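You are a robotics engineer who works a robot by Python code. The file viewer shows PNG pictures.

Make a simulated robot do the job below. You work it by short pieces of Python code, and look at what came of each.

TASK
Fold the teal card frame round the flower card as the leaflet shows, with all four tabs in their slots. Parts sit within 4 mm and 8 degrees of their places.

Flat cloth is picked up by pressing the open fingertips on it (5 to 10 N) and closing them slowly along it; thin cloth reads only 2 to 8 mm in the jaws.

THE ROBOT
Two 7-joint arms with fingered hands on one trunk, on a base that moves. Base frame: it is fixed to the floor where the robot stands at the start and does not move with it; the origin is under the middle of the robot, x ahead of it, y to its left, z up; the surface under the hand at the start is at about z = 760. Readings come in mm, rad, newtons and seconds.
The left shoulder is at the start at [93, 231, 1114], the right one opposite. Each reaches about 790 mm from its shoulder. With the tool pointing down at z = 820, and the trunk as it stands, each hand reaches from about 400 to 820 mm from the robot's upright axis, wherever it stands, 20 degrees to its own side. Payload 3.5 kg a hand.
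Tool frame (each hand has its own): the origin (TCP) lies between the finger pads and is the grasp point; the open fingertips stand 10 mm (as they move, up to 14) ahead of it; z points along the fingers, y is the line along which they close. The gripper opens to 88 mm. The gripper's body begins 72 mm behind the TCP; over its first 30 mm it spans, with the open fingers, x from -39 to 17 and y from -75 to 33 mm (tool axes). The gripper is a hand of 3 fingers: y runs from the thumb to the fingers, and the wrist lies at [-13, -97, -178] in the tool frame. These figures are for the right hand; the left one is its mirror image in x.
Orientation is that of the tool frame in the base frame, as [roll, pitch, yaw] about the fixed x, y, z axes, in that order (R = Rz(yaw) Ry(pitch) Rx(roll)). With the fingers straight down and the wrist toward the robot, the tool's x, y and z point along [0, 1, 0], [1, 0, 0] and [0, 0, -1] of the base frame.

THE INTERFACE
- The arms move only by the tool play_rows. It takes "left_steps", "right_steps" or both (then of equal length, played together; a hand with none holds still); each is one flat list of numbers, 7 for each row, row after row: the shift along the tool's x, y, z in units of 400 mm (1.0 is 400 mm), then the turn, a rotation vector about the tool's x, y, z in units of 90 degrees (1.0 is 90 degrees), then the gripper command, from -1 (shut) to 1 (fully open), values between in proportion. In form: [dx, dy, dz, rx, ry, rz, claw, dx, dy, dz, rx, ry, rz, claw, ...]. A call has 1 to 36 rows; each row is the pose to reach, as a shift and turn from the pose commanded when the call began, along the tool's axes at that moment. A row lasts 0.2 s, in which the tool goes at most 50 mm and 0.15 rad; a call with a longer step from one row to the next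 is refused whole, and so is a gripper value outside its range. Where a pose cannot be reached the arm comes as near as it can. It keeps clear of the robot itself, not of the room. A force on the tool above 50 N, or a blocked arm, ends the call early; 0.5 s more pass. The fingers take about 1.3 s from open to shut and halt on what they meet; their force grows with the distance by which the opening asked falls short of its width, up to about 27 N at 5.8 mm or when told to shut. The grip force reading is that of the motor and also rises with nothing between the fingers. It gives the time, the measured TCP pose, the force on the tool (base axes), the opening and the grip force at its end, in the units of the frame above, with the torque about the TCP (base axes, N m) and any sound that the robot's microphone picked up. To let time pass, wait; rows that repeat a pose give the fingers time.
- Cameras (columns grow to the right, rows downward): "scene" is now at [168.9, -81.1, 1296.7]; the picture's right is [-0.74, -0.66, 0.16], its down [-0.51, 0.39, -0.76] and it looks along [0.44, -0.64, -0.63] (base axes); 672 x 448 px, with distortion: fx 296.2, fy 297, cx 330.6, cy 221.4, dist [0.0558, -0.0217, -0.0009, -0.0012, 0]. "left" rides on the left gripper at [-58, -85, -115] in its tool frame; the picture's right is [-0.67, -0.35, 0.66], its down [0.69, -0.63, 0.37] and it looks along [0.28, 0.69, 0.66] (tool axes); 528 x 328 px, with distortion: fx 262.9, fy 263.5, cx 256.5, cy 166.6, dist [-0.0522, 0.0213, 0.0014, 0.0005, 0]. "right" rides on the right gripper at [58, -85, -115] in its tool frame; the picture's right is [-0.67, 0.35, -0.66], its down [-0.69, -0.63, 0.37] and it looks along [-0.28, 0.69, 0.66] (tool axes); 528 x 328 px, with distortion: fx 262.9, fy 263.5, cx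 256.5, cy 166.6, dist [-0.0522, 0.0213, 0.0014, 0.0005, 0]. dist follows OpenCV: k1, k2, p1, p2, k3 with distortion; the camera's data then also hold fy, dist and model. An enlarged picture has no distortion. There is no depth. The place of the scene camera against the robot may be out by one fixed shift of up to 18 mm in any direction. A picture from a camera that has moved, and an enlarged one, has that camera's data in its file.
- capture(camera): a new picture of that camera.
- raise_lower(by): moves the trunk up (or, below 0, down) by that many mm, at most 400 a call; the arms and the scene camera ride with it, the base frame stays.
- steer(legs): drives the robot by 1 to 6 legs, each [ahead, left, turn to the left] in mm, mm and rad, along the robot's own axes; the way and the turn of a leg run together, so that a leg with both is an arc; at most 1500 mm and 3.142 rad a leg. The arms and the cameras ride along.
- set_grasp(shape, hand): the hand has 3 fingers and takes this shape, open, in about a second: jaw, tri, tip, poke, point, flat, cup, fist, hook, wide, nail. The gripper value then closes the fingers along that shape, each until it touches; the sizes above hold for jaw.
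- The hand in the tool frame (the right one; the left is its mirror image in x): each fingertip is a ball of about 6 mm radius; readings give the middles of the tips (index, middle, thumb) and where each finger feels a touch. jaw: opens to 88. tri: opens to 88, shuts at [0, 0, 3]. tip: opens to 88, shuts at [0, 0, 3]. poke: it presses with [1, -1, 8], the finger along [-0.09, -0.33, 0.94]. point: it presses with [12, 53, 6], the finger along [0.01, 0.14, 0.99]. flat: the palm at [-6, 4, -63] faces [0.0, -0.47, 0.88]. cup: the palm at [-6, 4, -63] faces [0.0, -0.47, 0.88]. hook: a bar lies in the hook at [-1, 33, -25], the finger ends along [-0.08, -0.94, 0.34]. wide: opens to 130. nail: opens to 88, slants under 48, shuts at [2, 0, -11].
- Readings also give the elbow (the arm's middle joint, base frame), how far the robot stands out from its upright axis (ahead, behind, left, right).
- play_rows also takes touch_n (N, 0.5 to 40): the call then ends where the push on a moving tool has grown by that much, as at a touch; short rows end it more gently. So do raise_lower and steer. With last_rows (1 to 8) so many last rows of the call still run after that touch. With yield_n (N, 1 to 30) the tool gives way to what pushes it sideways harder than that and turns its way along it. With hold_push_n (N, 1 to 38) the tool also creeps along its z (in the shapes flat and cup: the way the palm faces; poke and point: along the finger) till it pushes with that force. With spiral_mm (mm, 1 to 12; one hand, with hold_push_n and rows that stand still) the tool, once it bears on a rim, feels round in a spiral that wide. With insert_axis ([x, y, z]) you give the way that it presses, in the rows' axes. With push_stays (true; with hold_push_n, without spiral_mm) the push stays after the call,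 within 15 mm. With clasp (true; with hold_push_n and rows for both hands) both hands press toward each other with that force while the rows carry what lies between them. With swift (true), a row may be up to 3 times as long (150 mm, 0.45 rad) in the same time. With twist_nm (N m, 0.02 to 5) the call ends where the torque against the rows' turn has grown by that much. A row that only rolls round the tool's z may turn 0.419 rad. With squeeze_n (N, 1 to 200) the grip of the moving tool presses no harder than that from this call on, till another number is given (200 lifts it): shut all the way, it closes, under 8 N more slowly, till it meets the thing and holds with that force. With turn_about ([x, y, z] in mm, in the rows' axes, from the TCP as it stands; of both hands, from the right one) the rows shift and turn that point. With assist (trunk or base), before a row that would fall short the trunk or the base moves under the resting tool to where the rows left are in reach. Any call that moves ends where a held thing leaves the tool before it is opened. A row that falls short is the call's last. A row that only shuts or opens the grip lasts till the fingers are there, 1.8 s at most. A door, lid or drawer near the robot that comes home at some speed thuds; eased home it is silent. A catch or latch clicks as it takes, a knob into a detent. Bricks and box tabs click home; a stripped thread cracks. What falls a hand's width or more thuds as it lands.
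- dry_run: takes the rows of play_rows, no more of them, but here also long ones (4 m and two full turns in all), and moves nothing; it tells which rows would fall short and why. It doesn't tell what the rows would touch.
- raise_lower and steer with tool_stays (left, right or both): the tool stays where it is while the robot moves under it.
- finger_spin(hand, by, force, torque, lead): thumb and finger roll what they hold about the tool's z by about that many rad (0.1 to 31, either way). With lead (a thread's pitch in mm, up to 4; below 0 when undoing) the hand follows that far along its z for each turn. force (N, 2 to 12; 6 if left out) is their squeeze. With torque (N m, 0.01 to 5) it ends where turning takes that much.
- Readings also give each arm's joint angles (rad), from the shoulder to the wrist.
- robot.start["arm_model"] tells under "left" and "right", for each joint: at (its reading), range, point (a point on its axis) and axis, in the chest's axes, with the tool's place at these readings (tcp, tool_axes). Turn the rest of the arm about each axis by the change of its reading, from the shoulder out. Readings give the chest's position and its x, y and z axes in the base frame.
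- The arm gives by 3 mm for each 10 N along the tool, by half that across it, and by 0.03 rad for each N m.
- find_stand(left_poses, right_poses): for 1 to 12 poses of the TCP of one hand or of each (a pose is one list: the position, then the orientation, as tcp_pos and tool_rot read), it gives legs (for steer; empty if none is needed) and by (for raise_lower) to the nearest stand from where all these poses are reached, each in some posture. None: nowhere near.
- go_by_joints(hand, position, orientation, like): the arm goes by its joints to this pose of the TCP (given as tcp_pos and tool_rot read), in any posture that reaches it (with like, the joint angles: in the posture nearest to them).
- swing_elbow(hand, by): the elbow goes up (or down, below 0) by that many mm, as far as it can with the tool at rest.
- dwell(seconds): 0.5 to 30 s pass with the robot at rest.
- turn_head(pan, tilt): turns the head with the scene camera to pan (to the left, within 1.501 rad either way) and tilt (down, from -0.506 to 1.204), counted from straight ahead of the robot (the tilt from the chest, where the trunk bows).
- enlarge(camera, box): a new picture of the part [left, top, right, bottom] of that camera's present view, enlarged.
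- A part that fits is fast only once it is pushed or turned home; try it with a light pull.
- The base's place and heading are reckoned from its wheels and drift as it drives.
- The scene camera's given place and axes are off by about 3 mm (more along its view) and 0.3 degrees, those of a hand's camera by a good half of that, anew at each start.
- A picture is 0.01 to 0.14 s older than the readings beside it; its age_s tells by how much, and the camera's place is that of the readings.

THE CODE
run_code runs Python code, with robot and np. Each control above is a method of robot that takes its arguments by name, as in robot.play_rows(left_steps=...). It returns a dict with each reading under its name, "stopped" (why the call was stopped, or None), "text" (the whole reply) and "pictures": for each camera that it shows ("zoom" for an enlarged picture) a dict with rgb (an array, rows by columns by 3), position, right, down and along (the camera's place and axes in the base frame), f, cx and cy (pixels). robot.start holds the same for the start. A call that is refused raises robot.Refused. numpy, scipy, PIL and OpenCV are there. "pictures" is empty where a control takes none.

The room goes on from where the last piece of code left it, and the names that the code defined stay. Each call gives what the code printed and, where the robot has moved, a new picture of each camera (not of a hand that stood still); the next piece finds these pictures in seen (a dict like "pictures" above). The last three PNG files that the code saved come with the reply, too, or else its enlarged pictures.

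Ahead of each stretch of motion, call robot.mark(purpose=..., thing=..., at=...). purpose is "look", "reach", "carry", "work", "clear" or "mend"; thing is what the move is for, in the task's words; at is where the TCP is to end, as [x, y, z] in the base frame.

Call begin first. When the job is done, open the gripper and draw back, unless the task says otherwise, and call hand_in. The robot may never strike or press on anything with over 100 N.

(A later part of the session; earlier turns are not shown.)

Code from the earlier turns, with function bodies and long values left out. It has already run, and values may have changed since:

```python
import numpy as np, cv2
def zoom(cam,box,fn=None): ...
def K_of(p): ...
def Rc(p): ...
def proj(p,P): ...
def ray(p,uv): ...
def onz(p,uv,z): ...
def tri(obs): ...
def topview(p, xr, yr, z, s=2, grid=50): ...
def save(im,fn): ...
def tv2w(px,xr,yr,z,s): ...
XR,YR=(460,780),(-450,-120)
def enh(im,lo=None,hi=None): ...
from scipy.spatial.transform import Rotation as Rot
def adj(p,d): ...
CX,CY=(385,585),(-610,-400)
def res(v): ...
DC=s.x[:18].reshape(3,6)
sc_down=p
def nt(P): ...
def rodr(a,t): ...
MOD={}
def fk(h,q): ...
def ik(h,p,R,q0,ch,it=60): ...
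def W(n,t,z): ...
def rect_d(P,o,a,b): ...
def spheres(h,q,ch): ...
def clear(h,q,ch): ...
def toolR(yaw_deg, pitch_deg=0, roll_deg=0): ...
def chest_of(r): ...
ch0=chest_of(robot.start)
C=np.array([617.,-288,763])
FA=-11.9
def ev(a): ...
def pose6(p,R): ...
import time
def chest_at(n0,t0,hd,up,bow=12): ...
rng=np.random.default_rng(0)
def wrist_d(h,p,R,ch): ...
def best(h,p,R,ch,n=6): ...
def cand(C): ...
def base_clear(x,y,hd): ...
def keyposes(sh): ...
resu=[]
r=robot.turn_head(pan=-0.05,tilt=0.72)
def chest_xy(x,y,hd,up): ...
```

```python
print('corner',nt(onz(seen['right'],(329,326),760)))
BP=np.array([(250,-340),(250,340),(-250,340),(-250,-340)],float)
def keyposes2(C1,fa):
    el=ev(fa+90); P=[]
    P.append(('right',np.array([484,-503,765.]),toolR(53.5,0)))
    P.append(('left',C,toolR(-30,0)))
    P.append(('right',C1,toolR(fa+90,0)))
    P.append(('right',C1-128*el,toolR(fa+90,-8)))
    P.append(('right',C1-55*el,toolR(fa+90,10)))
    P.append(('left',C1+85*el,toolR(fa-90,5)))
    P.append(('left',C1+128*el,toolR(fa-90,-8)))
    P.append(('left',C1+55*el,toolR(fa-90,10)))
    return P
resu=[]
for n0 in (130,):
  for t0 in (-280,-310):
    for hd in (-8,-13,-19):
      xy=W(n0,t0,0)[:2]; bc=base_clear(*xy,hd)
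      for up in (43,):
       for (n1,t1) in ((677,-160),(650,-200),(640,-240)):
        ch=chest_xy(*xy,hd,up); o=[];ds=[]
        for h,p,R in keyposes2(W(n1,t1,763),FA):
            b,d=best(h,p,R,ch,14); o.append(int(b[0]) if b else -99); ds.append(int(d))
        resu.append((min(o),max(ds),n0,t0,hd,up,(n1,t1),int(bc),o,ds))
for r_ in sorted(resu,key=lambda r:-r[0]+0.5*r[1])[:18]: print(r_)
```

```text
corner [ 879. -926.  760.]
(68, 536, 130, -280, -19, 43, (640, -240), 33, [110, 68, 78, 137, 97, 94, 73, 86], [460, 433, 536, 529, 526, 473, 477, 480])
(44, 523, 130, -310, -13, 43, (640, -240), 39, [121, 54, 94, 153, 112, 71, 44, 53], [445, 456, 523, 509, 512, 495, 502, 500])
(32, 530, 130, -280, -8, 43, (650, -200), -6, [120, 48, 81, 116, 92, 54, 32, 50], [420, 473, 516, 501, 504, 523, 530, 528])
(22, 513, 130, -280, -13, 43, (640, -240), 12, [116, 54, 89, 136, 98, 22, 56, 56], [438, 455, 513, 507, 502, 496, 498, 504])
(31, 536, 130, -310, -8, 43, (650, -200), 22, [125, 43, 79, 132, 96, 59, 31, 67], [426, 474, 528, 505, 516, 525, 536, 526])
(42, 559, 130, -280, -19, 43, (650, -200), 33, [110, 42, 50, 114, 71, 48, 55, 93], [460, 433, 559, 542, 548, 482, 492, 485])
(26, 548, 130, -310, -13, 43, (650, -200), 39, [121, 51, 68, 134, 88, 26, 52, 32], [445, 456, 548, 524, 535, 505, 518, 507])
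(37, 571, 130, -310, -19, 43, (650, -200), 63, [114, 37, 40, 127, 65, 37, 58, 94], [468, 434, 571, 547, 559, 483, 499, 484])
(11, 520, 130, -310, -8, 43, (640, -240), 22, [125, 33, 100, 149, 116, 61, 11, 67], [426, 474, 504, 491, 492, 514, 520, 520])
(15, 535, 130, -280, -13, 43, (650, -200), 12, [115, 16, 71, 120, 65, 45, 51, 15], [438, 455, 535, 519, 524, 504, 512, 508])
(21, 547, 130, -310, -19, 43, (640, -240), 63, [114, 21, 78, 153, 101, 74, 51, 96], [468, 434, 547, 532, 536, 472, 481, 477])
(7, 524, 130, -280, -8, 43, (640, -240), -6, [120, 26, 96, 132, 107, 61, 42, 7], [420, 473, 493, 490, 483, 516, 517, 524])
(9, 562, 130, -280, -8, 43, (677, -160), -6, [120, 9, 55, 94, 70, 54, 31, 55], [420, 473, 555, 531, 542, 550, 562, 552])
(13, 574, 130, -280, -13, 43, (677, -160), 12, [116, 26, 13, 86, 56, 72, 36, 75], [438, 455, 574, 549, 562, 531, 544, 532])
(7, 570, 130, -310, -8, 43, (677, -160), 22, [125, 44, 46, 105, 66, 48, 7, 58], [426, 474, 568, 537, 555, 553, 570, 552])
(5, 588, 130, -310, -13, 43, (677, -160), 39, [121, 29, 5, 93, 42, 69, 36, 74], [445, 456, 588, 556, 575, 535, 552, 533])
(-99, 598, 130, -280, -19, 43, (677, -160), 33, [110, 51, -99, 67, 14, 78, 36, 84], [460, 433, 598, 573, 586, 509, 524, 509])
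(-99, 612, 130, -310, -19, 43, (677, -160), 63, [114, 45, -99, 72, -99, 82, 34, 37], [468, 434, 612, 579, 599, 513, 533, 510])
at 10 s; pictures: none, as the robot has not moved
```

```python
def simlegs(x,y,h,legs):
    out=[]
    for a,l,t in legs:
        for k in range(20):
            hm=h+t/40; x+=(a*np.cos(hm)-l*np.sin(hm))/20; y+=(a*np.sin(hm)+l*np.cos(hm))/20; h+=t/20
            out.append(base_clear(x,y,np.degrees(h)))
        print('  end',round(x),round(y),round(np.degrees(h),1),nt(np.array([x,y,0])),'clear',np.round(out[-20::4]))
for legs in ([[-50,-150,0],[20,0,-0.24],[45,0,0]],[[-50,-150,0],[62,-12,-0.24]],[[-55,-160,-0.06],[65,0,-0.18]]):
    print(legs); simlegs(24.7,-161.5,-0.062,legs)
```

```text
[[-50, -150, 0], [20, 0, -0.24], [45, 0, 0]]
  end -34 -308 -3.6 [  67. -303.    0.] clear [37. 47. 57. 67. 77.]
  end -15 -312 -17.3 [  87. -300.    0.] clear [79. 59. 41. 31. 38.]
  end 28 -325 -17.3 [ 132. -298.    0.] clear [46. 46. 46. 45. 45.]
[[-50, -150, 0], [62, -12, -0.24]]
  end -34 -308 -3.6 [  67. -303.    0.] clear [37. 47. 57. 67. 77.]
  end 24 -331 -17.3 [ 130. -305.    0.] clear [77. 49. 26. 31. 42.]
[[-55, -160, -0.06], [65, 0, -0.18]]
  end -45 -316 -7.0 [  60. -313.    0.] clear [36. 45. 53. 61. 68.]
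  end 19 -329 -17.3 [ 124. -306.    0.] clear [68. 46. 34. 40. 46.]
at 10 s; pictures: none, as the robot has not moved
```

```python
robot.mark(purpose='reach',thing='flower card',at=[260,-830,1120])
r=robot.steer(legs=[[-55,-153,-0.06],[68,0,-0.18]]); print(r['stopped'])
r=robot.turn_head(pan=0.15,tilt=0.8); print(r['text']); last=r
```

```text
stopped in leg 2: the robot was blocked (the scanner: something stands in the base's way); the commanded pose is now the measured one
clock: 15.3
left_tcp_pos: [471.8, -420.6, 1123.0]
left_tool_rot: [3.14, -0.002, 1.377]
left_contact_force: [-0.3, 0.0, -0.9]
left_ft_torque: [0.02, 0.01, -0.01]
left_gripper_width: 87.4
left_grasp_force: 0.1
left_shape: jaw
left_fingertips: [[-4.4, 49.7, 2.4], [9.2, 50.7, 2.4], [0.3, -50.3, 1.5]]
left_joint angles: [2.239, 0.759, -1.543, 1.754, 1.967, -1.621, 1.99]
left_elbow: [357.5, -101.0, 1324.7]
right_tcp_pos: [278.3, -802.2, 1121.8]
right_tool_rot: [-3.14, -0.006, 1.376]
right_contact_force: [-0.2, -0.3, 0.4]
right_ft_torque: [0.0, 0.03, -0.01]
right_gripper_width: 87.8
right_grasp_force: 0.1
right_shape: jaw
right_fingertips: [[4.9, 48.5, 1.7], [-8.6, 49.7, 2.8], [-0.7, -50.0, 1.0]]
right_joint angles: [0.93, 2.426, -0.724, 2.149, 2.349, -0.916, 0.499]
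right_elbow: [-106.7, -769.4, 1330.5]
trunk travel left (down, up): [-215.0, 239.0]
robot x, y, heading: [-13.1, -315.3, -0.194]
stands out: [564.0, 263.0, 338.0, 534.0]
chest position: [0.4, -320.6, 1139.1]
chest axes: [[0.9695, -0.1907, -0.1537], [0.1932, 0.9812, 0.0013], [0.1505, -0.031, 0.9881]]
head pan, tilt: [0.15, 0.801]
stops so far: 2
at 15 s; pictures: scene, right, left
```

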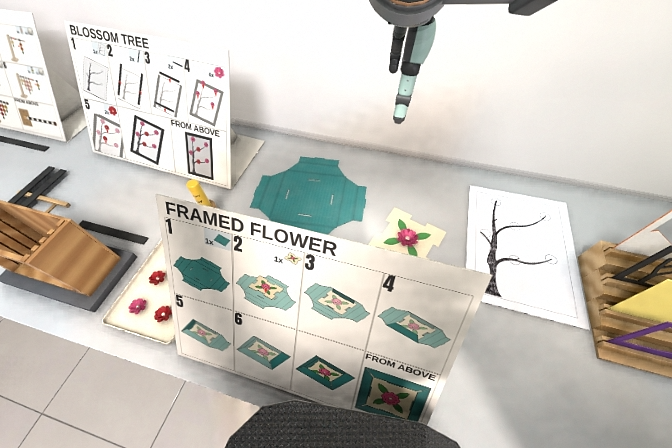

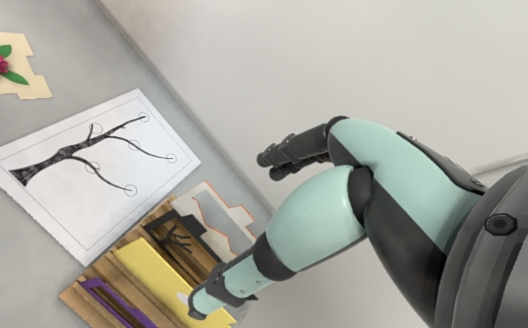

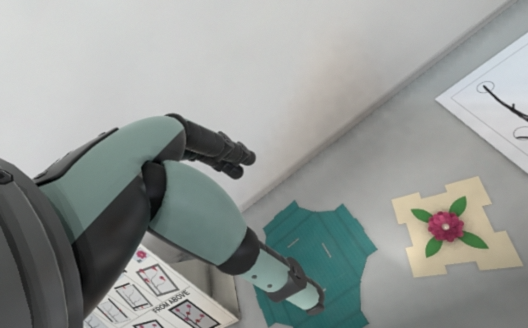

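```python
sN=seen['scene']; print({k:v for k,v in sN.items() if k!='rgb'})
zb1=zoom('scene',[200,360,480,448],'a.png')
ch=chest_of(last)
def to_chest(p,ch):
    q=dict(p); q['position']=ch[1].T@(np.asarray(p['position'])-ch[0])
    for k in ('right','down','along'): q[k]=ch[1].T@np.asarray(p[k])
    return q
A_=to_chest(sc_down,ch0); B_=to_chest(sN,ch); print(A_['position'],B_['position'])
for z in (-50,-100,-150,-200,-300):
    print(z,[onz(A_,uv,z).round(0)[:2].tolist() for uv in [(199,361),(228,340),(345,300),(373,300)]],[onz(B_,uv,z).round(0)[:2].tolist() for uv in [(229,437),(258,408),(275,403),(350,407),(400,418),(440,432)]])
for (n1,t1) in ((640,-240),(620,-240),(620,-270),(600,-260)):
    o=[];ds=[]
    for h,p,R in keyposes2(W(n1,t1,763),FA):
        b,d=best(h,p,R,ch,30); o.append(int(b[0]) if b else -99); ds.append(int(d))
    print(n1,t1,o,ds)
```

```text
{'position': array([ 142.1, -334.8, 1318.6]), 'right': array([-0.0468, -0.9986, -0.0242]), 'down': array([-0.8137,  0.0522, -0.579 ]), 'along': array([ 0.5795, -0.0074, -0.815 ]), 'f': 296.2, 'cx': 330.6, 'cy': 221.4, 'fy': 297.0, 'dist': array([ 0.0558, -0.0217, -0.0009, -0.0012,  0.    ]), 'model': 'radial', 'age_s': 0.039}
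[ 94.38131 -24.69291 182.90991] [112.49694  13.67675 199.13   ]
-50 [[155.0, 53.0], [162.0, 32.0], [162.0, -60.0], [155.0, -81.0]] [[140.0, 87.0], [159.0, 73.0], [164.0, 62.0], [169.0, 8.0], [168.0, -28.0], [164.0, -54.0]]
-100 [[168.0, 70.0], [177.0, 44.0], [176.0, -67.0], [167.0, -93.0]] [[146.0, 102.0], [169.0, 85.0], [174.0, 72.0], [181.0, 7.0], [179.0, -36.0], [175.0, -68.0]]
-150 [[181.0, 86.0], [191.0, 56.0], [191.0, -75.0], [180.0, -105.0]] [[152.0, 117.0], [178.0, 97.0], [185.0, 82.0], [192.0, 6.0], [191.0, -44.0], [185.0, -82.0]]
-200 [[194.0, 103.0], [206.0, 68.0], [205.0, -82.0], [193.0, -117.0]] [[157.0, 132.0], [187.0, 109.0], [195.0, 91.0], [204.0, 5.0], [202.0, -52.0], [196.0, -95.0]]
-300 [[220.0, 136.0], [235.0, 93.0], [234.0, -97.0], [219.0, -141.0]] [[169.0, 161.0], [206.0, 133.0], [216.0, 111.0], [226.0, 2.0], [224.0, -69.0], [217.0, -123.0]]
640 -240 [107, 27, 68, 140, 88, 39, 17, 41] [475, 503, 552, 542, 542, 543, 548, 549]
620 -240 [107, 29, 73, 152, 91, 40, 19, 43] [475, 503, 535, 524, 524, 525, 530, 531]
620 -270 [107, 25, 90, 165, 105, 41, 23, 43] [475, 503, 525, 523, 515, 526, 527, 535]
600 -260 [107, 30, 83, 166, 97, 39, 19, 44] [475, 503, 511, 505, 501, 507, 510, 515]
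at 15 s; pictures: a.png
```

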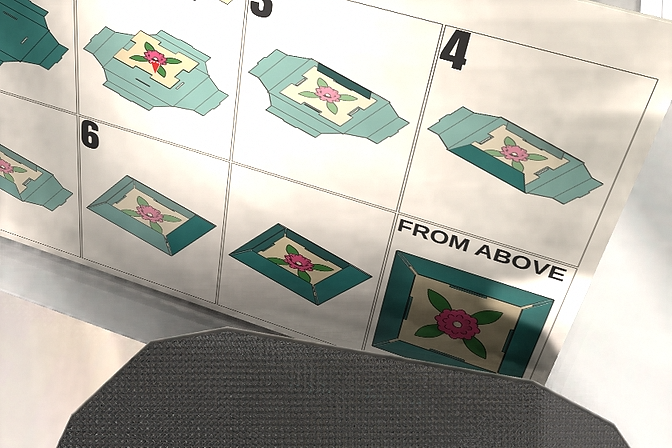

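```python
def nullwalk(h,p,R,q,ch,steps=60,ds=0.08):
    out=[q]
    for sg in (1,-1):
        qq=q.copy(); prev=None
        for k in range(steps):
            x,Rx,pts,axs=fk(h,qq); J=np.vstack([np.cross(axs,x-pts).T/200,axs.T]); nv=np.linalg.svd(J)[2][-1]
            nv=nv*sg if prev is None else nv*np.sign(nv@prev)
            prev=nv; q2,ok=ik(h,p,R,qq+ds*nv,ch,8)
            if not ok or np.linalg.norm(q2-qq)<ds*0.3: break
            qq=q2; out.append(qq)
    return out
def margin(h,q): r=MOD[h]['rng']; return min((q-r[:,0]).min(),(r[:,1]-q).min())
def best2(h,p,R,ch,n=10,seed=None):
    sols=[]
    for k in range(n):
        q0=np.array([1.6,1.0,-1.6,1.2,2.0,-1.5,1.5])+rng.normal(size=7)*np.array([.4,.4,.5,.3,1.2,1.0,1.5])
        if k%2: q0[4:]*=-1
        if seed is not None: q0=np.array(seed)
        q,ok=ik(h,p,R,np.clip(q0,MOD[h]['rng'][:,0]+.1,MOD[h]['rng'][:,1]-.1),ch,40)
        if ok and not any(np.abs(np.array(sols)-q).max(1).min()<0.15 for _ in [0] if sols):
            sols+=nullwalk(h,p,R,q,ch)
        if seed is not None: break
    out={}
    for q in sols:
        if margin(h,q)<0.15: continue
        c=min(clear(h,q,ch).values()); key=int(np.sign(q[5]))
        if key not in out or c>out[key][0]: out[key]=(c,q)
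    return out
X0_,Y0_,HD=-13.1,-315.3,-11.1
for up in (44,90):
  ch=chest_xy(X0_,Y0_,HD,up)
  for (n1,t1) in ((620,-180),(620,-240)):
    print(up,n1,t1)
    for h,p,R in keyposes2(W(n1,t1,763),FA):
        o=best2(h,p,R,ch,8); print('   ',h,int(wrist_d(h,p,R,ch)),{k:(int(v[0]),v[1].round(1).tolist()) for k,v in o.items()})
```

```text
44 620 -180
    right 471 {-1: (108, [1.1, 0.8, -1.2, 1.5, 1.6, -0.8, -0.1]), 1: (108, [1.1, 0.8, -1.3, 1.5, -1.9, 0.8, 2.7])}
    left 499 {-1: (27, [1.8, 0.6, -2.4, 1.3, 0.6, -0.2, 2.0]), 1: (28, [1.8, 0.6, -2.4, 1.3, -2.6, 0.2, -1.3])}
    right 555 {1: (50, [1.8, 0.2, -2.4, 0.9, 0.2, 0.7, 1.3]), -1: (51, [1.8, 0.2, -2.4, 0.9, -2.6, -0.7, -1.5])}
    right 529 {-1: (123, [1.2, 0.7, -1.4, 1.1, 2.5, -0.9, -1.1]), 1: (123, [1.2, 0.7, -1.3, 1.1, -1.2, 0.9, 1.6])}
    right 542 {-1: (66, [1.6, 0.4, -2.0, 1.0, 2.7, -0.7, -0.9]), 1: (72, [1.8, 0.3, -2.4, 1.0, -0.1, 0.6, 1.5])}
    left 524 {-1: (4, [1.5, 0.7, -1.9, 1.2, 2.7, -0.8, -1.2]), 1: (32, [1.7, 0.6, -2.4, 1.2, -0.1, 0.7, 1.1])}
    left 538 {1: (24, [1.1, 0.8, -1.3, 1.1, -1.1, 1.1, 1.3]), -1: (24, [1.2, 0.8, -1.3, 1.1, 2.6, -1.1, -1.3])}
    left 524 {-1: (17, [1.6, 0.6, -2.0, 1.2, 2.7, -0.8, -1.1]), 1: (41, [1.8, 0.5, -2.4, 1.2, -0.2, 0.7, 1.3])}
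44 620 -240
    right 471 {1: (108, [1.1, 0.8, -1.3, 1.5, -1.9, 0.8, 2.7]), -1: (108, [1.1, 0.8, -1.3, 1.5, 1.6, -0.7, -0.1])}
    left 499 {-1: (28, [1.8, 0.6, -2.4, 1.3, 0.6, -0.2, 2.0]), 1: (28, [1.8, 0.6, -2.4, 1.3, -2.6, 0.2, -1.2])}
    right 531 {-1: (78, [1.5, 0.5, -1.9, 1.1, 2.7, -0.7, -1.1]), 1: (78, [1.6, 0.5, -2.0, 1.1, -0.5, 0.6, 1.6])}
    right 521 {-1: (152, [1.1, 0.8, -1.3, 1.2, 2.5, -1.0, -1.1]), 1: (152, [1.1, 0.8, -1.2, 1.2, -1.3, 1.0, 1.5])}
    right 520 {-1: (93, [1.6, 0.6, -2.0, 1.2, 2.6, -0.7, -0.9]), 1: (93, [1.6, 0.6, -2.0, 1.2, -1.0, 0.7, 1.9])}
    left 522 {-1: (9, [1.6, 0.6, -1.9, 1.2, 2.7, -0.7, -1.1]), 1: (38, [1.8, 0.5, -2.4, 1.2, 0.0, 0.6, 1.2])}
    left 526 {-1: (-1, [1.2, 0.8, -1.3, 1.2, 2.5, -1.0, -1.1]), 1: (16, [1.7, 0.6, -2.4, 1.2, 0.2, 0.8, 0.7])}
    left 528 {-1: (22, [1.7, 0.5, -2.0, 1.1, 2.7, -0.7, -1.0]), 1: (43, [1.8, 0.4, -2.4, 1.1, -0.1, 0.6, 1.4])}
90 620 -180
    right 510 {1: (94, [1.2, 0.7, -1.6, 1.3, -1.5, 0.5, 2.5]), -1: (94, [1.2, 0.7, -1.6, 1.3, 1.9, -0.5, -0.4])}
    left 538 {-1: (19, [1.6, 0.5, -2.4, 1.1, 0.7, -0.1, 1.9]), 1: (19, [1.6, 0.4, -2.4, 1.1, -2.5, 0.1, -1.3])}
    right 591 {-1: (0, [1.4, 0.0, -2.4, 0.4, -2.7, -0.9, -1.4]), 1: (0, [1.4, 0.0, -2.3, 0.4, -0.1, 0.9, 1.3])}
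    right 567 {-1: (88, [1.2, 0.5, -1.5, 0.8, 2.7, -1.0, -1.3]), 1: (89, [1.2, 0.5, -1.6, 0.8, -0.8, 0.9, 1.2])}
    right 578 {-1: (31, [1.4, 0.2, -1.9, 0.7, 2.7, -0.9, -1.0])}
    left 561 {-1: (-10, [1.3, 0.6, -1.7, 0.9, 2.7, -0.9, -1.2]), 1: (20, [1.5, 0.4, -2.4, 0.9, -0.0, 0.8, 1.0])}
    left 576 {-1: (-9, [1.1, 0.6, -1.3, 0.7, 2.7, -1.2, -1.4]), 1: (-5, [1.4, 0.5, -2.4, 0.7, 0.1, 1.2, 0.7])}
    left 561 {-1: (3, [1.4, 0.5, -1.9, 0.9, 2.7, -0.9, -1.1]), 1: (28, [1.6, 0.4, -2.4, 0.9, -0.1, 0.8, 1.2])}
90 620 -240
    right 510 {-1: (94, [1.2, 0.7, -1.6, 1.3, 1.9, -0.5, -0.4]), 1: (94, [1.2, 0.7, -1.6, 1.3, -1.5, 0.5, 2.5])}
    left 538 {1: (19, [1.6, 0.5, -2.4, 1.1, -2.5, 0.1, -1.3]), -1: (19, [1.6, 0.5, -2.4, 1.1, 0.7, -0.1, 1.9])}
    right 568 {-1: (50, [1.5, 0.2, -2.4, 0.8, -2.7, -0.8, -1.6])}
    right 560 {-1: (128, [1.1, 0.7, -1.4, 0.9, 2.7, -1.0, -1.4]), 1: (128, [1.1, 0.7, -1.5, 0.9, -0.9, 1.0, 1.2])}
    right 557 {1: (72, [1.6, 0.4, -2.2, 0.9, -0.4, 0.7, 1.5]), -1: (71, [1.4, 0.4, -1.9, 0.9, 2.7, -0.8, -1.1])}
    left 559 {-1: (-5, [1.4, 0.5, -1.8, 0.9, 2.7, -0.8, -1.2]), 1: (23, [1.6, 0.3, -2.4, 0.9, -0.0, 0.8, 1.1])}
    left 565 {-1: (2, [1.5, 0.5, -2.4, 0.8, -2.4, -1.0, -1.9]), 1: (2, [1.5, 0.5, -2.4, 0.8, 0.2, 1.0, 0.7])}
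    left 564 {-1: (7, [1.4, 0.3, -1.9, 0.8, 2.7, -0.8, -1.1]), 1: (27, [1.6, 0.2, -2.4, 0.8, -0.2, 0.7, 1.3])}
at 15 s; pictures: none, as the robot has not moved
```

```python
for hd,up in ((-11.1,20),(-20,44),(-20,20),(-26,44)):
  ch=chest_xy(X0_,Y0_,hd,up)
  for (n1,t1,fa) in ((620,-200,FA),(620,-250,FA),(620,-250,-25)):
    o=[]
    for h,p,R in keyposes2(W(n1,t1,763),fa):
        b=best2(h,p,R,ch,5); o.append((int(wrist_d(h,p,R,ch)),int(max([v[0] for v in b.values()]+[-99]))))
    print(hd,up,n1,t1,fa,o)
```

```text
-11.1 20 620 -200 -11.9 [(452, 115), (480, 30), (529, 65), (506, 137), (517, 84), (504, 38), (514, 27), (507, 47)]
-11.1 20 620 -250 -11.9 [(452, 115), (480, 30), (509, 94), (501, 156), (499, 106), (504, 14), (506, 22), (511, 29)]
-11.1 20 620 -250 -25 [(452, 115), (480, 30), (489, 93), (449, 160), (474, 101), (540, 41), (558, 14), (537, 44)]
-20 44 620 -200 -11.9 [(505, 97), (467, 44), (581, 5), (559, 107), (570, 36), (489, 56), (503, 37), (491, 65)]
-20 44 620 -250 -11.9 [(505, 97), (467, 45), (562, 47), (553, 141), (552, 69), (488, 61), (494, 38), (494, 56)]
-20 44 620 -250 -25 [(505, 97), (467, 44), (542, 57), (502, 148), (527, 73), (523, 24), (544, 42), (519, 70)]
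-20 20 620 -200 -11.9 [(487, 105), (447, 45), (565, 27), (541, 126), (553, 50), (470, 56), (484, 40), (472, 54)]
-20 20 620 -250 -11.9 [(487, 105), (447, 44), (545, 66), (534, 156), (535, 83), (469, 62), (474, 39), (476, 70)]
-20 20 620 -250 -25 [(487, 105), (447, 44), (525, 72), (482, 155), (510, 85), (505, 26), (525, 46), (501, 73)]
-26 44 620 -200 -11.9 [(529, 85), (446, 53), (605, -99), (583, 74), (593, -99), (469, 66), (485, 44), (469, 77)]
-26 44 620 -250 -11.9 [(529, 85), (446, 52), (586, 7), (576, 114), (576, 37), (466, 73), (474, 49), (471, 82)]
-26 44 620 -250 -25 [(529, 85), (446, 53), (566, 32), (524, 140), (551, 54), (501, 43), (524, 59), (496, 60)]
at 15 s; pictures: none, as the robot has not moved
```

```python
robot.mark(purpose='reach',thing='flower card',at=[484,-503,860])
r=robot.set_grasp(shape='nail',hand='right'); r=robot.set_grasp(shape='nail',hand='left'); last=r
print(r['text'])
zz=zoom('right',[160,110,380,328],'a.png'); zz2=zoom('scene',[350,10,470,140],'b.png')
```

```text
clock: 17.1
left_tcp_pos: [471.8, -420.6, 1123.0]
left_tool_rot: [3.14, -0.002, 1.377]
left_contact_force: [0.4, -1.0, -0.8]
left_ft_torque: [-0.01, 0.0, -0.02]
left_gripper_width: 88.1
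left_grasp_force: 0.0
left_shape: nail
left_fingertips: [[-0.5, 49.0, 2.5], [8.8, -2.7, -35.3], [0.3, -50.3, 1.5]]
left_joint angles: [2.239, 0.759, -1.543, 1.754, 1.967, -1.621, 1.99]
left_elbow: [357.5, -101.0, 1324.7]
right_tcp_pos: [278.3, -802.2, 1121.8]
right_tool_rot: [-3.14, -0.006, 1.376]
right_contact_force: [0.4, -0.8, -0.1]
right_ft_torque: [0.01, 0.0, 0.0]
right_gripper_width: 87.8
right_grasp_force: 0.1
right_shape: nail
right_fingertips: [[0.3, 49.4, 1.8], [-8.0, -2.9, -40.4], [-0.7, -50.0, 1.0]]
right_joint angles: [0.93, 2.426, -0.724, 2.149, 2.349, -0.916, 0.499]
right_elbow: [-106.7, -769.4, 1330.5]
trunk travel left (down, up): [-215.0, 239.0]
robot x, y, heading: [-13.2, -315.3, -0.194]
stands out: [557.0, 263.0, 338.0, 534.0]
chest position: [0.4, -320.6, 1139.1]
chest axes: [[0.9695, -0.1907, -0.1537], [0.1932, 0.9812, 0.0013], [0.1505, -0.031, 0.9881]]
head pan, tilt: [0.15, 0.801]
stops so far: 2
at 17 s; pictures: scene, a.png, b.png
```

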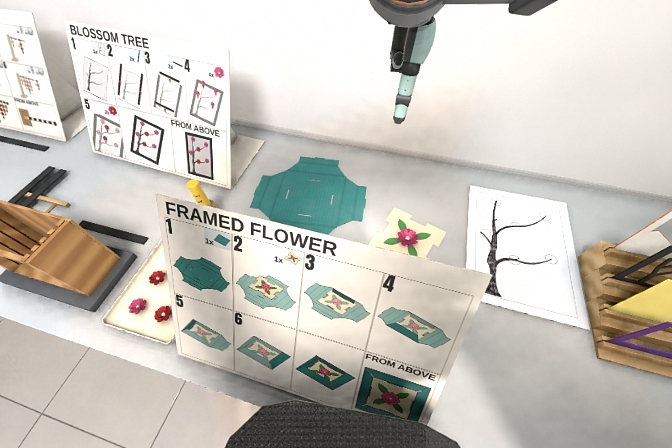

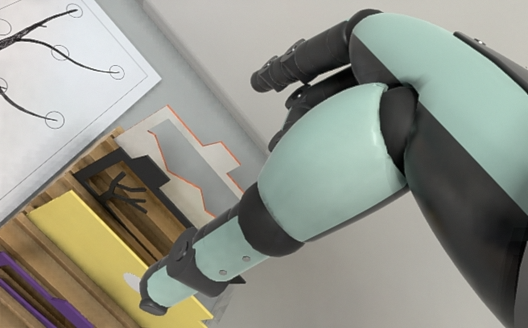

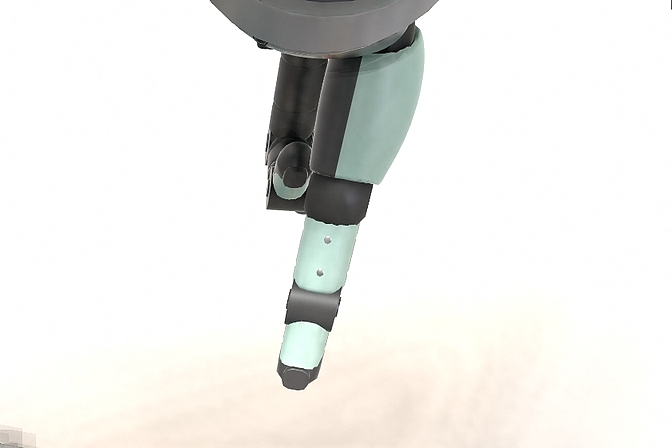

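```python
t1=zoom('right',[240,130,328,185]); t2=zoom('right',[170,273,258,328])
save(cv2.resize(np.vstack([enh(t1['rgb'],0,200),enh(t2['rgb'],0,200)]),None,fx=1.5,fy=1.5,interpolation=cv2.INTER_CUBIC),'a.png')
zc1=zoom('left',[380,170,528,285]); zc2=zoom('scene',[355,195,467,270])
save(np.hstack([topview(zc1,CX,CY,760.5,s=3,grid=50),topview(adj(zc2,np.r_[DC[2,:3],0,0,0]),CX,CY,760.5,s=3,grid=50)]),'b.png')
zf2=zoom('scene',[245,150,375,240])
save(topview(adj(zf2,np.r_[DC[2,:3],0,0,0]),XR,YR,763,s=3,grid=50),'c.png')
```

```text
at 17 s; pictures: a.png, b.png, c.png
```

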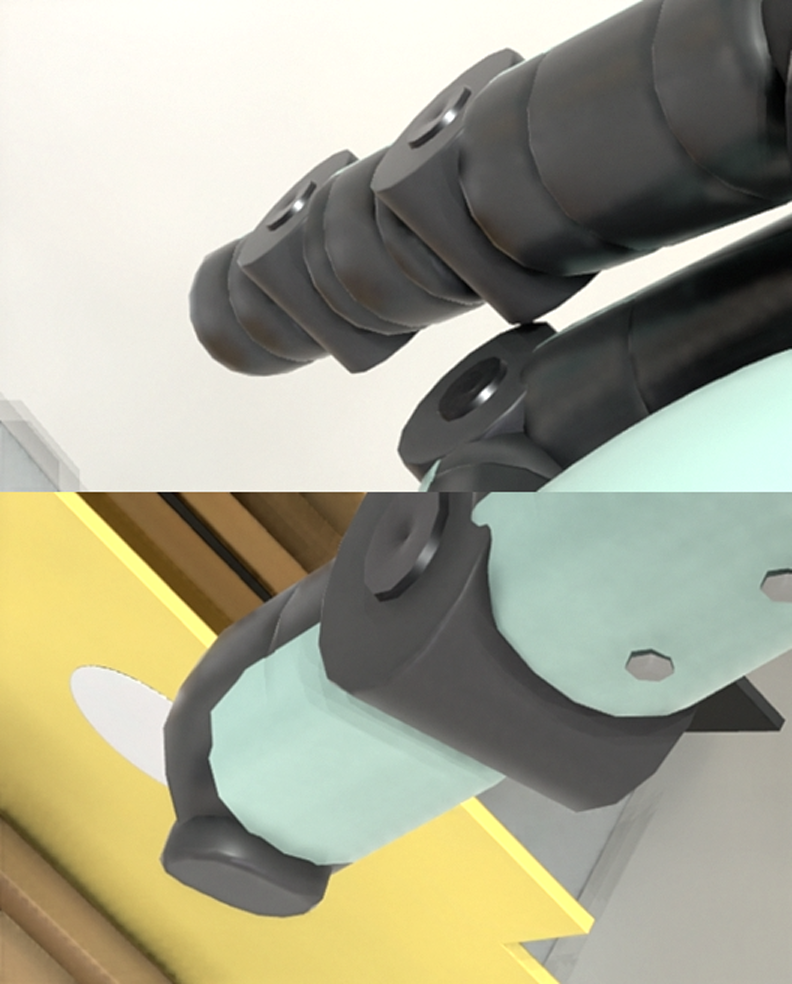

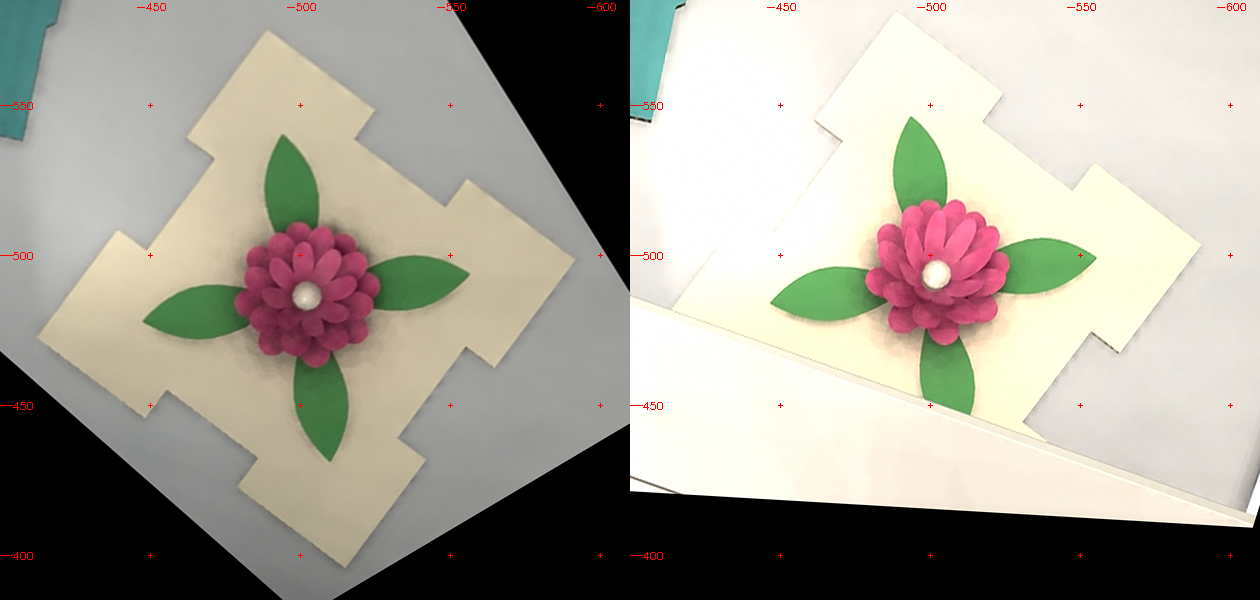

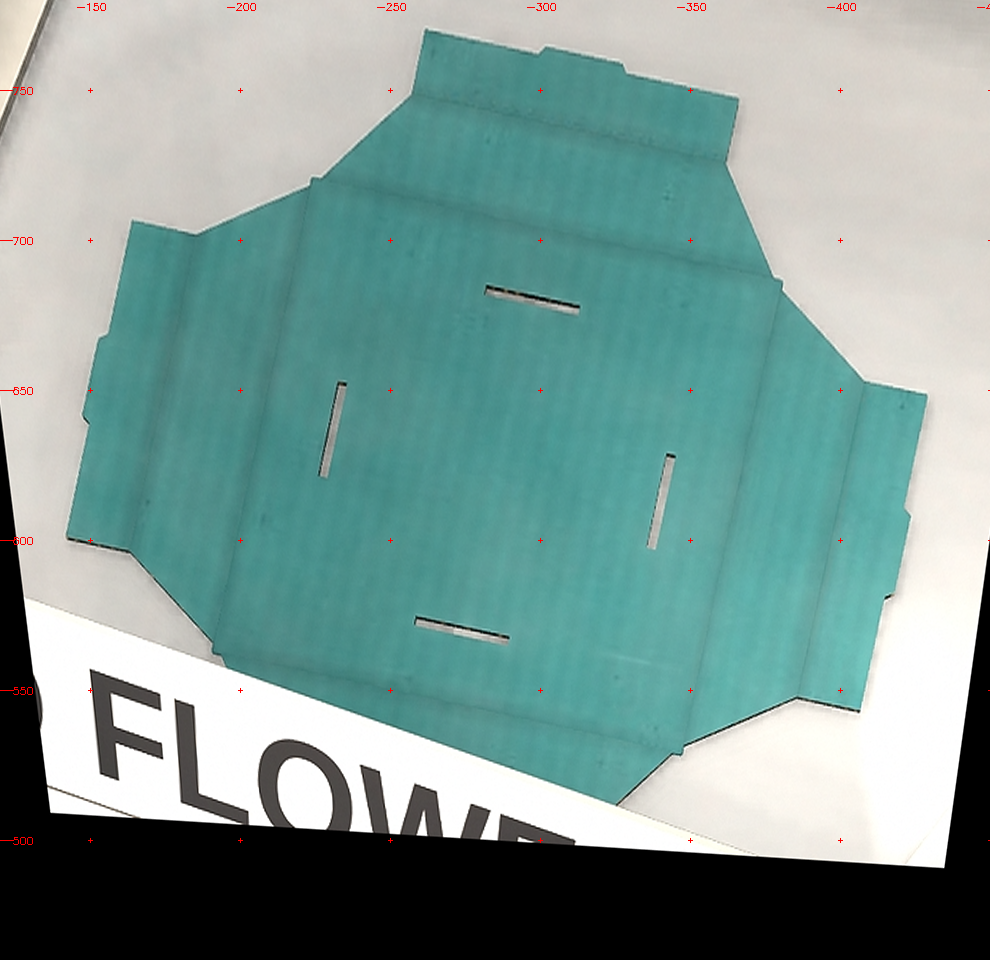

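```python
ch=chest_of(last); C1=W(630,-185,763); el=ev(FA+90); print(C1)
for h,sg in (('right',-1),('left',1)):
    for u,pit in ((128,-20),(128,-8),(100,0),(55,0),(55,15),(55,30),(85,5)):
        p=C1+sg*u*el; R=toolR(FA-sg*90,pit)
        o=best2(h,p,R,ch,10); print(h,u,pit,int(wrist_d(h,p,R,ch)),{k:(int(v[0]),v[1].round(2).tolist()) for k,v in sorted(o.items())})
for h,p,R in (('left',C+15*el+[0,0,7],toolR(FA-90,0)),('left',C+15*el+[0,0,100],toolR(FA-90,0)),('left',C1+15*el+[0,0,7],toolR(FA-90,0)),('right',np.array([485,-502,850.]),toolR(53,0)),('right',C1+[0,0,10],toolR(FA+90,0))):
    o=best2(h,p,R,ch,10); print(h,p.round(),int(wrist_d(h,p,R,ch)),{k:(int(v[0]),v[1].round(2).tolist()) for k,v in sorted(o.items())})
```

```text
[ 536.05871617 -379.16494144  763.        ]
right 128 -20 552 {-1: (123, [1.1, 0.64, -1.18, 0.96, 2.67, -1.08, -1.32]), 1: (123, [1.1, 0.64, -1.19, 0.96, -1.04, 1.08, 1.23])}
right 128 -8 540 {-1: (120, [1.19, 0.66, -1.28, 1.05, 2.44, -1.01, -1.09]), 1: (120, [1.23, 0.67, -1.36, 1.05, -1.15, 0.97, 1.5])}
right 100 0 540 {-1: (96, [1.41, 0.59, -1.64, 1.05, 2.54, -0.85, -1.03]), 1: (96, [1.4, 0.59, -1.62, 1.05, -1.07, 0.86, 1.68])}
right 55 0 549 {-1: (70, [1.5, 0.46, -1.79, 0.97, 2.69, -0.78, -1.07]), 1: (70, [1.6, 0.43, -2.02, 0.97, -0.49, 0.72, 1.51])}
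right 55 15 557 {-1: (55, [1.67, 0.31, -2.04, 0.9, 2.7, -0.83, -0.85]), 1: (60, [1.79, 0.21, -2.39, 0.89, -0.32, 0.76, 1.63])}
right 55 30 574 {-1: (31, [1.71, 0.12, -2.17, 0.7, 2.69, -1.06, -0.62]), 1: (38, [1.77, 0.06, -2.4, 0.69, -0.71, 1.0, 1.87])}
right 85 5 543 {-1: (82, [1.56, 0.5, -1.89, 1.02, 2.7, -0.77, -1.04]), 1: (82, [1.59, 0.49, -1.95, 1.02, -0.74, 0.75, 1.66])}
left 128 -20 566 {-1: (0, [1.45, 0.69, -2.18, 0.82, -2.41, -1.27, -1.86]), 1: (0, [1.45, 0.69, -2.18, 0.82, 0.02, 1.27, 0.58])}
left 128 -8 549 {-1: (13, [1.18, 0.79, -1.33, 0.98, 2.66, -1.16, -1.28]), 1: (13, [1.18, 0.79, -1.33, 0.98, -1.11, 1.16, 1.23])}
left 100 0 539 {-1: (-4, [1.69, -0.13, 2.38, 1.05, -0.67, -1.73, -1.84]), 1: (24, [1.7, 0.6, -2.4, 1.05, 0.05, 0.86, 0.92])}
left 55 0 540 {-1: (-17, [1.42, 0.67, -1.7, 1.06, 2.68, -0.89, -1.17]), 1: (28, [1.72, 0.51, -2.41, 1.05, 0.11, 0.81, 0.98])}
left 55 15 537 {-1: (24, [1.65, 0.54, -2.05, 1.07, 2.7, -0.81, -1.0]), 1: (43, [1.78, 0.43, -2.39, 1.06, -0.33, 0.73, 1.46])}
left 55 30 546 {-1: (39, [1.76, 0.36, -2.26, 0.99, 2.67, -0.89, -0.77]), 1: (45, [1.8, 0.31, -2.39, 0.99, -0.74, 0.84, 1.83])}
left 85 5 536 {-1: (-3, [1.49, 0.7, -1.82, 1.09, 2.7, -0.88, -1.17])}
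left [ 620. -273.  770.] 594 {1: (-31, [1.46, 0.37, -2.39, 0.25, -0.18, 1.43, 0.87])}
left [ 620. -273.  863.] 569 {-1: (71, [1.78, 0.6, -2.38, 0.77, -2.62, -1.25, -1.47]), 1: (71, [1.78, 0.59, -2.4, 0.77, -0.14, 1.25, 0.97])}
left [ 539. -364.  770.] 541 {-1: (-7, [1.47, 0.59, -1.73, 1.05, 2.67, -0.85, -1.11]), 1: (35, [1.75, 0.43, -2.41, 1.04, 0.13, 0.77, 1.06])}
right [ 485. -502.  850.] 445 {-1: (99, [1.84, 0.85, -2.09, 1.64, 2.25, -0.27, -0.39]), 1: (99, [1.97, 0.76, -2.3, 1.64, -0.11, 0.17, 1.88])}
right [ 536. -379.  773.] 562 {-1: (50, [1.77, 0.18, -2.41, 0.84, -2.6, -0.75, -1.48]), 1: (50, [1.76, 0.18, -2.4, 0.84, 0.13, 0.74, 1.28])}
at 17 s; pictures: none, as the robot has not moved
```

```python
def spheres(h,q,ch):
    cp,cR=ch; x,R,pts,_=fk(h,q); pts=pts@cR.T+cp; x=cR@x+cp; R=cR@R; sx=1 if h=='right' else -1
    S=[];r=[]
    for a in np.linspace(0,1,11): S.append(pts[1]*(1-a)+pts[3]*a); r.append(58)
    for a in np.linspace(0,1,15): S.append(pts[3]*(1-a)+pts[5]*a); r.append(50-10*a)
    for c,rr in [((-13,-64,-134),40),((-11,-30,-95),32),((55,-88,-118),26),((0,10,-70),25)]:
        S.append(x+R@np.array([c[0]*sx,c[1],c[2]])); r.append(rr)
    return np.array(S),np.array(r,float)
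SEED=[1.6,0.5,-2.0,1.05,-0.5,0.8,1.4]
def bc_(h,p,R,ch):
    b=best2(h,p,R,ch,1,SEED); return int(max([v[0] for v in b.values()]+[-99]))
resu=[]; t0_=time.time()
for hd in (-17,-21,-25):
  ch=chest_xy(X0_,Y0_,hd,44)
  for n1 in (605,630):
    for t1 in (-230,-270):
      for fa in (-12,-21):
        P=keyposes2(W(n1,t1,763),fa)[3:]
        P.append(('right',W(n1,t1,763)-85*ev(fa+90),toolR(fa+90,5)))
        P.append(('right',W(n1,t1,770),toolR(fa+90,0)))
        o=[bc_(h,p,R,ch) for h,p,R in P]; resu.append((min(o),hd,n1,t1,fa,o))
for r_ in sorted(resu,key=lambda r:-r[0])[:12]: print(r_)
print(time.time()-t0_)
for hd in (-19,-23):
  ch=chest_xy(X0_,Y0_,hd,44)
  for yaw in (-30,-60,-80,-102):
    print(hd,yaw,[bc_('left',p+[0,0,7],toolR(yaw,pit),ch) for p in (C,W(620,-260,763)) for pit in (0,15)])
```

```text
(62, -25, 605, -270, -21, [161, 78, 83, 64, 89, 107, 62])
(55, -21, 605, -270, -21, [167, 88, 74, 55, 79, 115, 74])
(55, -21, 630, -270, -21, [167, 88, 76, 55, 80, 116, 71])
(52, -25, 630, -270, -21, [158, 73, 84, 66, 88, 105, 52])
(51, -21, 630, -270, -12, [148, 80, 74, 51, 80, 108, 62])
(51, -25, 605, -270, -12, [151, 73, 74, 51, 83, 103, 56])
(49, -21, 605, -230, -21, [142, 65, 71, 50, 77, 91, 49])
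(46, -21, 605, -270, -12, [162, 87, 67, 46, 75, 114, 71])
(43, -17, 605, -270, -21, [171, 96, 64, 43, 67, 121, 84])
(43, -17, 630, -270, -12, [158, 97, 63, 43, 69, 122, 80])
(41, -21, 605, -230, -12, [137, 61, 64, 41, 72, 89, 45])
(41, -21, 630, -230, -21, [142, 61, 72, 49, 80, 91, 41])
7.441154479980469
-19 -30 [52, -99, 35, -99]
-19 -60 [55, 75, 50, -99]
-19 -80 [57, 72, 62, 75]
-19 -102 [47, 62, 70, 78]
-23 -30 [58, -99, 41, -99]
-23 -60 [63, 85, 57, -99]
-23 -80 [67, 85, 67, 85]
-23 -102 [59, 74, 80, 89]
at 17 s; pictures: none, as the robot has not moved
```

```python
ch=chest_xy(X0_,Y0_,-22,44); FA1=-17; C1=W(620,-258,763); el1=ev(FA1+90); print(C1)
from scipy.spatial.transform import Slerp
def simpath(h,q,poses,ch,n=8,verbose=True):
    x,R,_,_=fk(h,q); p0=ch[1]@x+ch[0]; R0=ch[1]@R; worst=1e9
    for p,R in poses:
        sl=Slerp([0,1],Rot.from_matrix([R0,R])); cs=[]; oks=True; q6=[]
        for a in np.linspace(0,1,n+1)[1:]:
            q,ok=ik(h,p0*(1-a)+p*a,sl(a).as_matrix(),q,ch,30); oks&=ok; cs.append(min(clear(h,q,ch).values())); q6.append(abs(q[5]))
        if verbose: print('  ',h,np.round(p),oks,'clear',int(min(cs)),'minq6',round(min(q6),2),q.round(2))
        p0,R0=p,R; worst=min(worst,min(cs))
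    return q,worst
def jointpath(h,qa,qb,ch):
    for a in np.linspace(0,1,6):
        q=qa*(1-a)+qb*a; x,R,_,_=fk(h,q); print('   j',nt(ch[1]@x+ch[0]),int(min(clear(h,q,ch).values())))
CARD=np.array([485.3,-502.1,760.5])
for yaw0 in (53,70):
    hov=(CARD+[0,0,80],toolR(yaw0,0))
    o=best2('right',*hov,ch,12)
    for k,(c,q) in o.items():
        print(yaw0,k,int(c),q.round(2))
        jointpath('right',np.array(last['right_joint angles']),q,ch)
        simpath('right',q,[(CARD+[0,0,10],toolR(yaw0,0)),(W(610,-400,830),toolR(yaw0+20,0)),(C1+[0,0,10],toolR(yaw0+20,0)),(C1-128*el1,toolR(FA1+90,-8)),(C1-55*el1+[0,0,15],toolR(FA1+90,15))],ch)
```

```text
[ 502.94315166 -444.98560224  763.        ]
53 -1 106 [ 1.84  0.57 -2.05  1.4   2.62 -0.37 -0.7 ]
   j [ 446. -740. 1126.] 271
   j [ 514. -704. 1068.] 270
   j [ 577. -622. 1004.] 248
   j [ 614. -509.  943.] 168
   j [ 623. -399.  887.] 107
   j [ 622. -318.  841.] 106
   right [ 485. -502.  770.] True clear 91 minq6 0.34 [ 1.66  0.48 -2.02  1.26  2.58 -0.34 -0.79]
   right [ 447. -576.  830.] True clear 100 minq6 0.39 [ 1.61  0.77 -1.8   1.35  2.68 -0.82 -1.07]
   right [ 503. -445.  773.] True clear 59 minq6 0.76 [ 1.56  0.28 -1.79  0.91  2.68 -0.79 -1.01]
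   right [ 466. -567.  763.] True clear 72 minq6 0.78 [ 1.37  0.63 -1.62  1.06  2.77 -0.9  -1.3 ]
   right [ 487. -498.  778.] True clear 74 minq6 0.8 [ 1.7   0.31 -1.98  1.    2.6  -0.85 -0.8 ]
53 1 106 [ 1.89  0.54 -2.14  1.4  -0.45  0.33  2.08]
   j [ 446. -740. 1126.] 271
   j [ 554. -759. 1078.] 270
   j [ 655. -687. 1023.] 221
   j [ 707. -537.  974.] 167
   j [ 679. -384.  913.] 119
   j [ 622. -318.  841.] 106
   right [ 485. -502.  770.] True clear 89 minq6 0.31 [ 1.71  0.46 -2.1   1.26 -0.48  0.31  2.01]
   right [ 447. -576.  830.] True clear 98 minq6 0.35 [ 1.71  0.74 -1.97  1.35 -0.63  0.75  1.52]
   right [ 503. -445.  773.] True clear 58 minq6 0.7 [ 1.63  0.26 -1.95  0.91 -0.61  0.74  1.62]
   right [ 466. -567.  763.] True clear 70 minq6 0.73 [ 1.46  0.61 -1.81  1.06 -0.59  0.85  1.26]
   right [ 487. -498.  778.] True clear 73 minq6 0.74 [ 1.77  0.27 -2.15  0.99 -0.7   0.78  1.8 ]
70 -1 118 [ 1.7   0.56 -1.83  1.24  2.68 -0.74 -0.92]
   j [ 446. -740. 1126.] 271
   j [ 511. -717. 1069.] 270
   j [ 574. -647. 1003.] 268
   j [ 617. -541.  939.] 199
   j [ 630. -424.  884.] 140
   j [ 622. -318.  841.] 118
   right [ 485. -502.  770.] True clear 98 minq6 0.72 [ 1.54  0.46 -1.81  1.08  2.66 -0.72 -1.04]
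   right [ 447. -576.  830.] True clear 106 minq6 0.77 [ 1.57  0.68 -1.71  1.17  2.78 -1.16 -1.24]
   right [ 503. -445.  773.] True clear 29 minq6 1.13 [ 1.51  0.14 -1.68  0.57  2.81 -1.22 -1.24]
   right [ 466. -567.  763.] True clear 51 minq6 0.9 [ 1.38  0.62 -1.64  1.06  2.79 -0.9  -1.31]
   right [ 487. -498.  778.] True clear 74 minq6 0.79 [ 1.71  0.31 -2.    1.    2.63 -0.84 -0.81]
70 1 118 [ 1.76  0.54 -1.96  1.24 -0.64  0.69  1.73]
   j [ 446. -740. 1126.] 271
   j [ 567. -768. 1095.] 270
   j [ 675. -702. 1053.] 210
   j [ 726. -549. 1002.] 158
   j [ 689. -386.  928.] 145
   j [ 622. -318.  841.] 118
   right [ 485. -502.  770.] True clear 96 minq6 0.68 [ 1.61  0.44 -1.94  1.08 -0.65  0.68  1.64]
   right [ 447. -576.  830.] True clear 104 minq6 0.72 [ 1.67  0.66 -1.91  1.17 -0.75  1.08  1.18]
   right [ 503. -445.  773.] True clear 29 minq6 1.06 [ 1.57  0.12 -1.89  0.57 -0.75  1.18  1.18]
   right [ 466. -567.  763.] True clear 51 minq6 0.86 [ 1.45  0.61 -1.79  1.06 -0.62  0.86  1.27]
   right [ 487. -498.  778.] True clear 73 minq6 0.75 [ 1.76  0.27 -2.13  0.99 -0.74  0.79  1.81]
at 17 s; pictures: none, as the robot has not moved
```

```python
el=ev(FA+90)
hovL=(C+40*el+[0,0,70],toolR(FA-90,0))
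o=best2('left',*hovL,ch,12)
for k,(c,q) in o.items():
    print(k,int(c),q.round(2))
    jointpath('left',np.array(last['left_joint angles']),q,ch)
    simpath('left',q,[(C+40*el+[0,0,7],toolR(FA-90,0)),(C1+40*el1+[0,0,7],toolR(FA1-90,0)),(C1+128*el1,toolR(FA1-90,-8)),(C1+55*el1+[0,0,15],toolR(FA1-90,15))],ch)
```

```text
-1 82 [ 1.75  0.96 -2.41  1.1  -2.7  -1.03 -1.66]
   j [ 586. -335. 1126.] 194
   j [ 760. -235. 1188.] 140
   j [ 806. -190. 1282.] 88
   j [ 762. -241. 1252.] 88
   j [ 707. -231. 1042.] 121
   j [672. -33. 833.] 82
   left [ 625. -249.  770.] True clear 53 minq6 1.03 [ 1.58  0.86 -2.35  0.94 -2.66 -1.03 -1.73]
   left [ 515. -407.  770.] True clear 59 minq6 0.55 [ 1.77  0.66 -2.35  1.34 -2.73 -0.55 -1.78]
   left [ 540. -323.  763.] True clear 46 minq6 0.56 [ 1.6   0.9  -2.24  1.3  -2.7  -0.77 -1.93]
   left [ 519. -392.  778.] False clear 54 minq6 0.52 [ 1.94  0.49 -2.53  1.37 -2.82 -0.52 -1.51]
1 82 [ 1.58  1.06 -2.    1.1  -0.56  1.05  1.16]
   j [ 586. -335. 1126.] 194
   j [ 697. -334. 1118.] 168
   j [ 773. -301. 1100.] 105
   j [ 795. -248. 1042.] 88
   j [ 760. -164.  939.] 103
   j [672. -33. 833.] 82
   left [ 625. -249.  770.] True clear 39 minq6 1.03 [ 1.43  0.95 -1.95  0.94 -0.52  1.04  1.07]
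   left [ 515. -407.  770.] True clear 43 minq6 0.56 [ 1.61  0.77 -2.04  1.35 -0.5   0.56  1.52]
   left [ 540. -323.  763.] True clear 26 minq6 0.57 [ 1.39  0.99 -1.85  1.31 -0.47  0.77  1.15]
   left [ 519. -392.  778.] True clear 31 minq6 0.55 [ 1.82  0.64 -2.29  1.37 -0.59  0.55  1.8 ]
at 17 s; pictures: none, as the robot has not moved
```

```python
def Rof(r,h): return Rot.from_euler('xyz',r[h+'_tool_rot']).as_matrix()
def Pof(r,h): return np.array(r[h+'_tcp_pos'],float)
CMD={}; GRIP={'left':88.,'right':88.}
def show(r,hs=('left','right')):
    print('t',r['clock'],'stopped:',r['stopped'],'chest',r['chest position'])
    for h in hs:
        R=Rof(r,h); c=clear(h,np.array(r[h+'_joint angles']),chest_of(r)); k=min(c,key=c.get)
        print(h,r[h+'_tcp_pos'],'yaw %.1f pitch %.1f roll %.1f'%(np.degrees(np.arctan2(R[1,1],R[0,1])),-np.degrees(np.arcsin(R[2,1])),np.degrees(np.arcsin(R[2,0]))),'F',r[h+'_contact_force'],'w',r[h+'_gripper_width'],'g',r[h+'_grasp_force'],'tips',r[h+'_fingertips'],'q',np.round(r[h+'_joint angles'],2).tolist(),'clear',k,int(c[k]))
    known=('clock','left_tcp','left_tool','left_contact','left_ft','left_grip','left_grasp','left_shape','left_fingertips','left_joint','left_elbow','trunk travel','robot x','stands out','chest','head pan')
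    for ln in r['text'].split('\n'):
        if not ln.replace('right_','left_').startswith(known): print('  >',ln)
def goj(h,p,R,like):
    global last
    r=robot.go_by_joints(hand=h,position=[float(a) for a in p],orientation=[float(a) for a in Rot.from_matrix(R).as_euler('xyz')],like=[float(a) for a in like])
    CMD[h]=(np.array(p,float),R.copy()); last=r; return r
robot.mark(purpose='reach',thing='teal card frame',at=[float(a) for a in hovL[0]])
r=robot.steer(legs=[[0,0,-0.19]]); last=r; print(r['stopped'],r['robot x, y, heading']); show(r)
assert r['stopped'] is None
ch=chest_of(r)
o=best2('left',*hovL,ch,1,[1.74,0.97,-2.38,1.1,0.1,1.03,0.8])
q,ok=ik('left',*hovL,[1.74,0.97,-2.38,1.1,0.1,1.03,0.8],ch); print(q,ok)
r=goj('left',*hovL,q); show(r,['left'])
```

```text
None [-18.7, -316.8, -0.387]
t 18.4 stopped: None chest [-0.5, -323.0, 1138.3]
left [445.2, -510.0, 1122.7] yaw -21.9 pitch 0.0 roll 0.0 F [0.5, 0.2, -0.8] w 88.1 g 0.1 tips [[-0.5, 49.0, 2.5], [7.8, -2.7, -39.3], [0.3, -50.3, 1.5]] q [2.24, 0.76, -1.54, 1.75, 1.97, -1.62, 1.99] clear leaf 195
right [180.9, -847.9, 1123.0] yaw -21.9 pitch 0.3 roll 0.2 F [0.1, 0.1, -0.3] w 87.8 g 0.1 tips [[0.3, 49.4, 1.8], [-8.0, -2.9, -40.4], [-0.7, -50.0, 1.0]] q [0.93, 2.42, -0.72, 2.15, 2.35, -0.92, 0.5] clear leaf 274
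  > stops so far: 2
[ 1.77435632  0.91435732 -2.50061086  1.06283252 -0.01804644  1.07078596
  0.86047843] True
t 21.9 stopped: None chest [-0.4, -322.6, 1139.4]
left [624.8, -248.6, 833.5] yaw -101.6 pitch -0.1 roll 0.2 F [0.4, -0.6, 0.1] w 88.1 g 0.0 tips [[-0.5, 49.0, 2.5], [7.8, -2.7, -39.3], [0.3, -50.3, 1.5]] q [1.77, 0.94, -2.47, 1.09, -0.04, 1.04, 0.88] clear glue 81
  > stops so far: 2
at 22 s; pictures: scene, right, left
```

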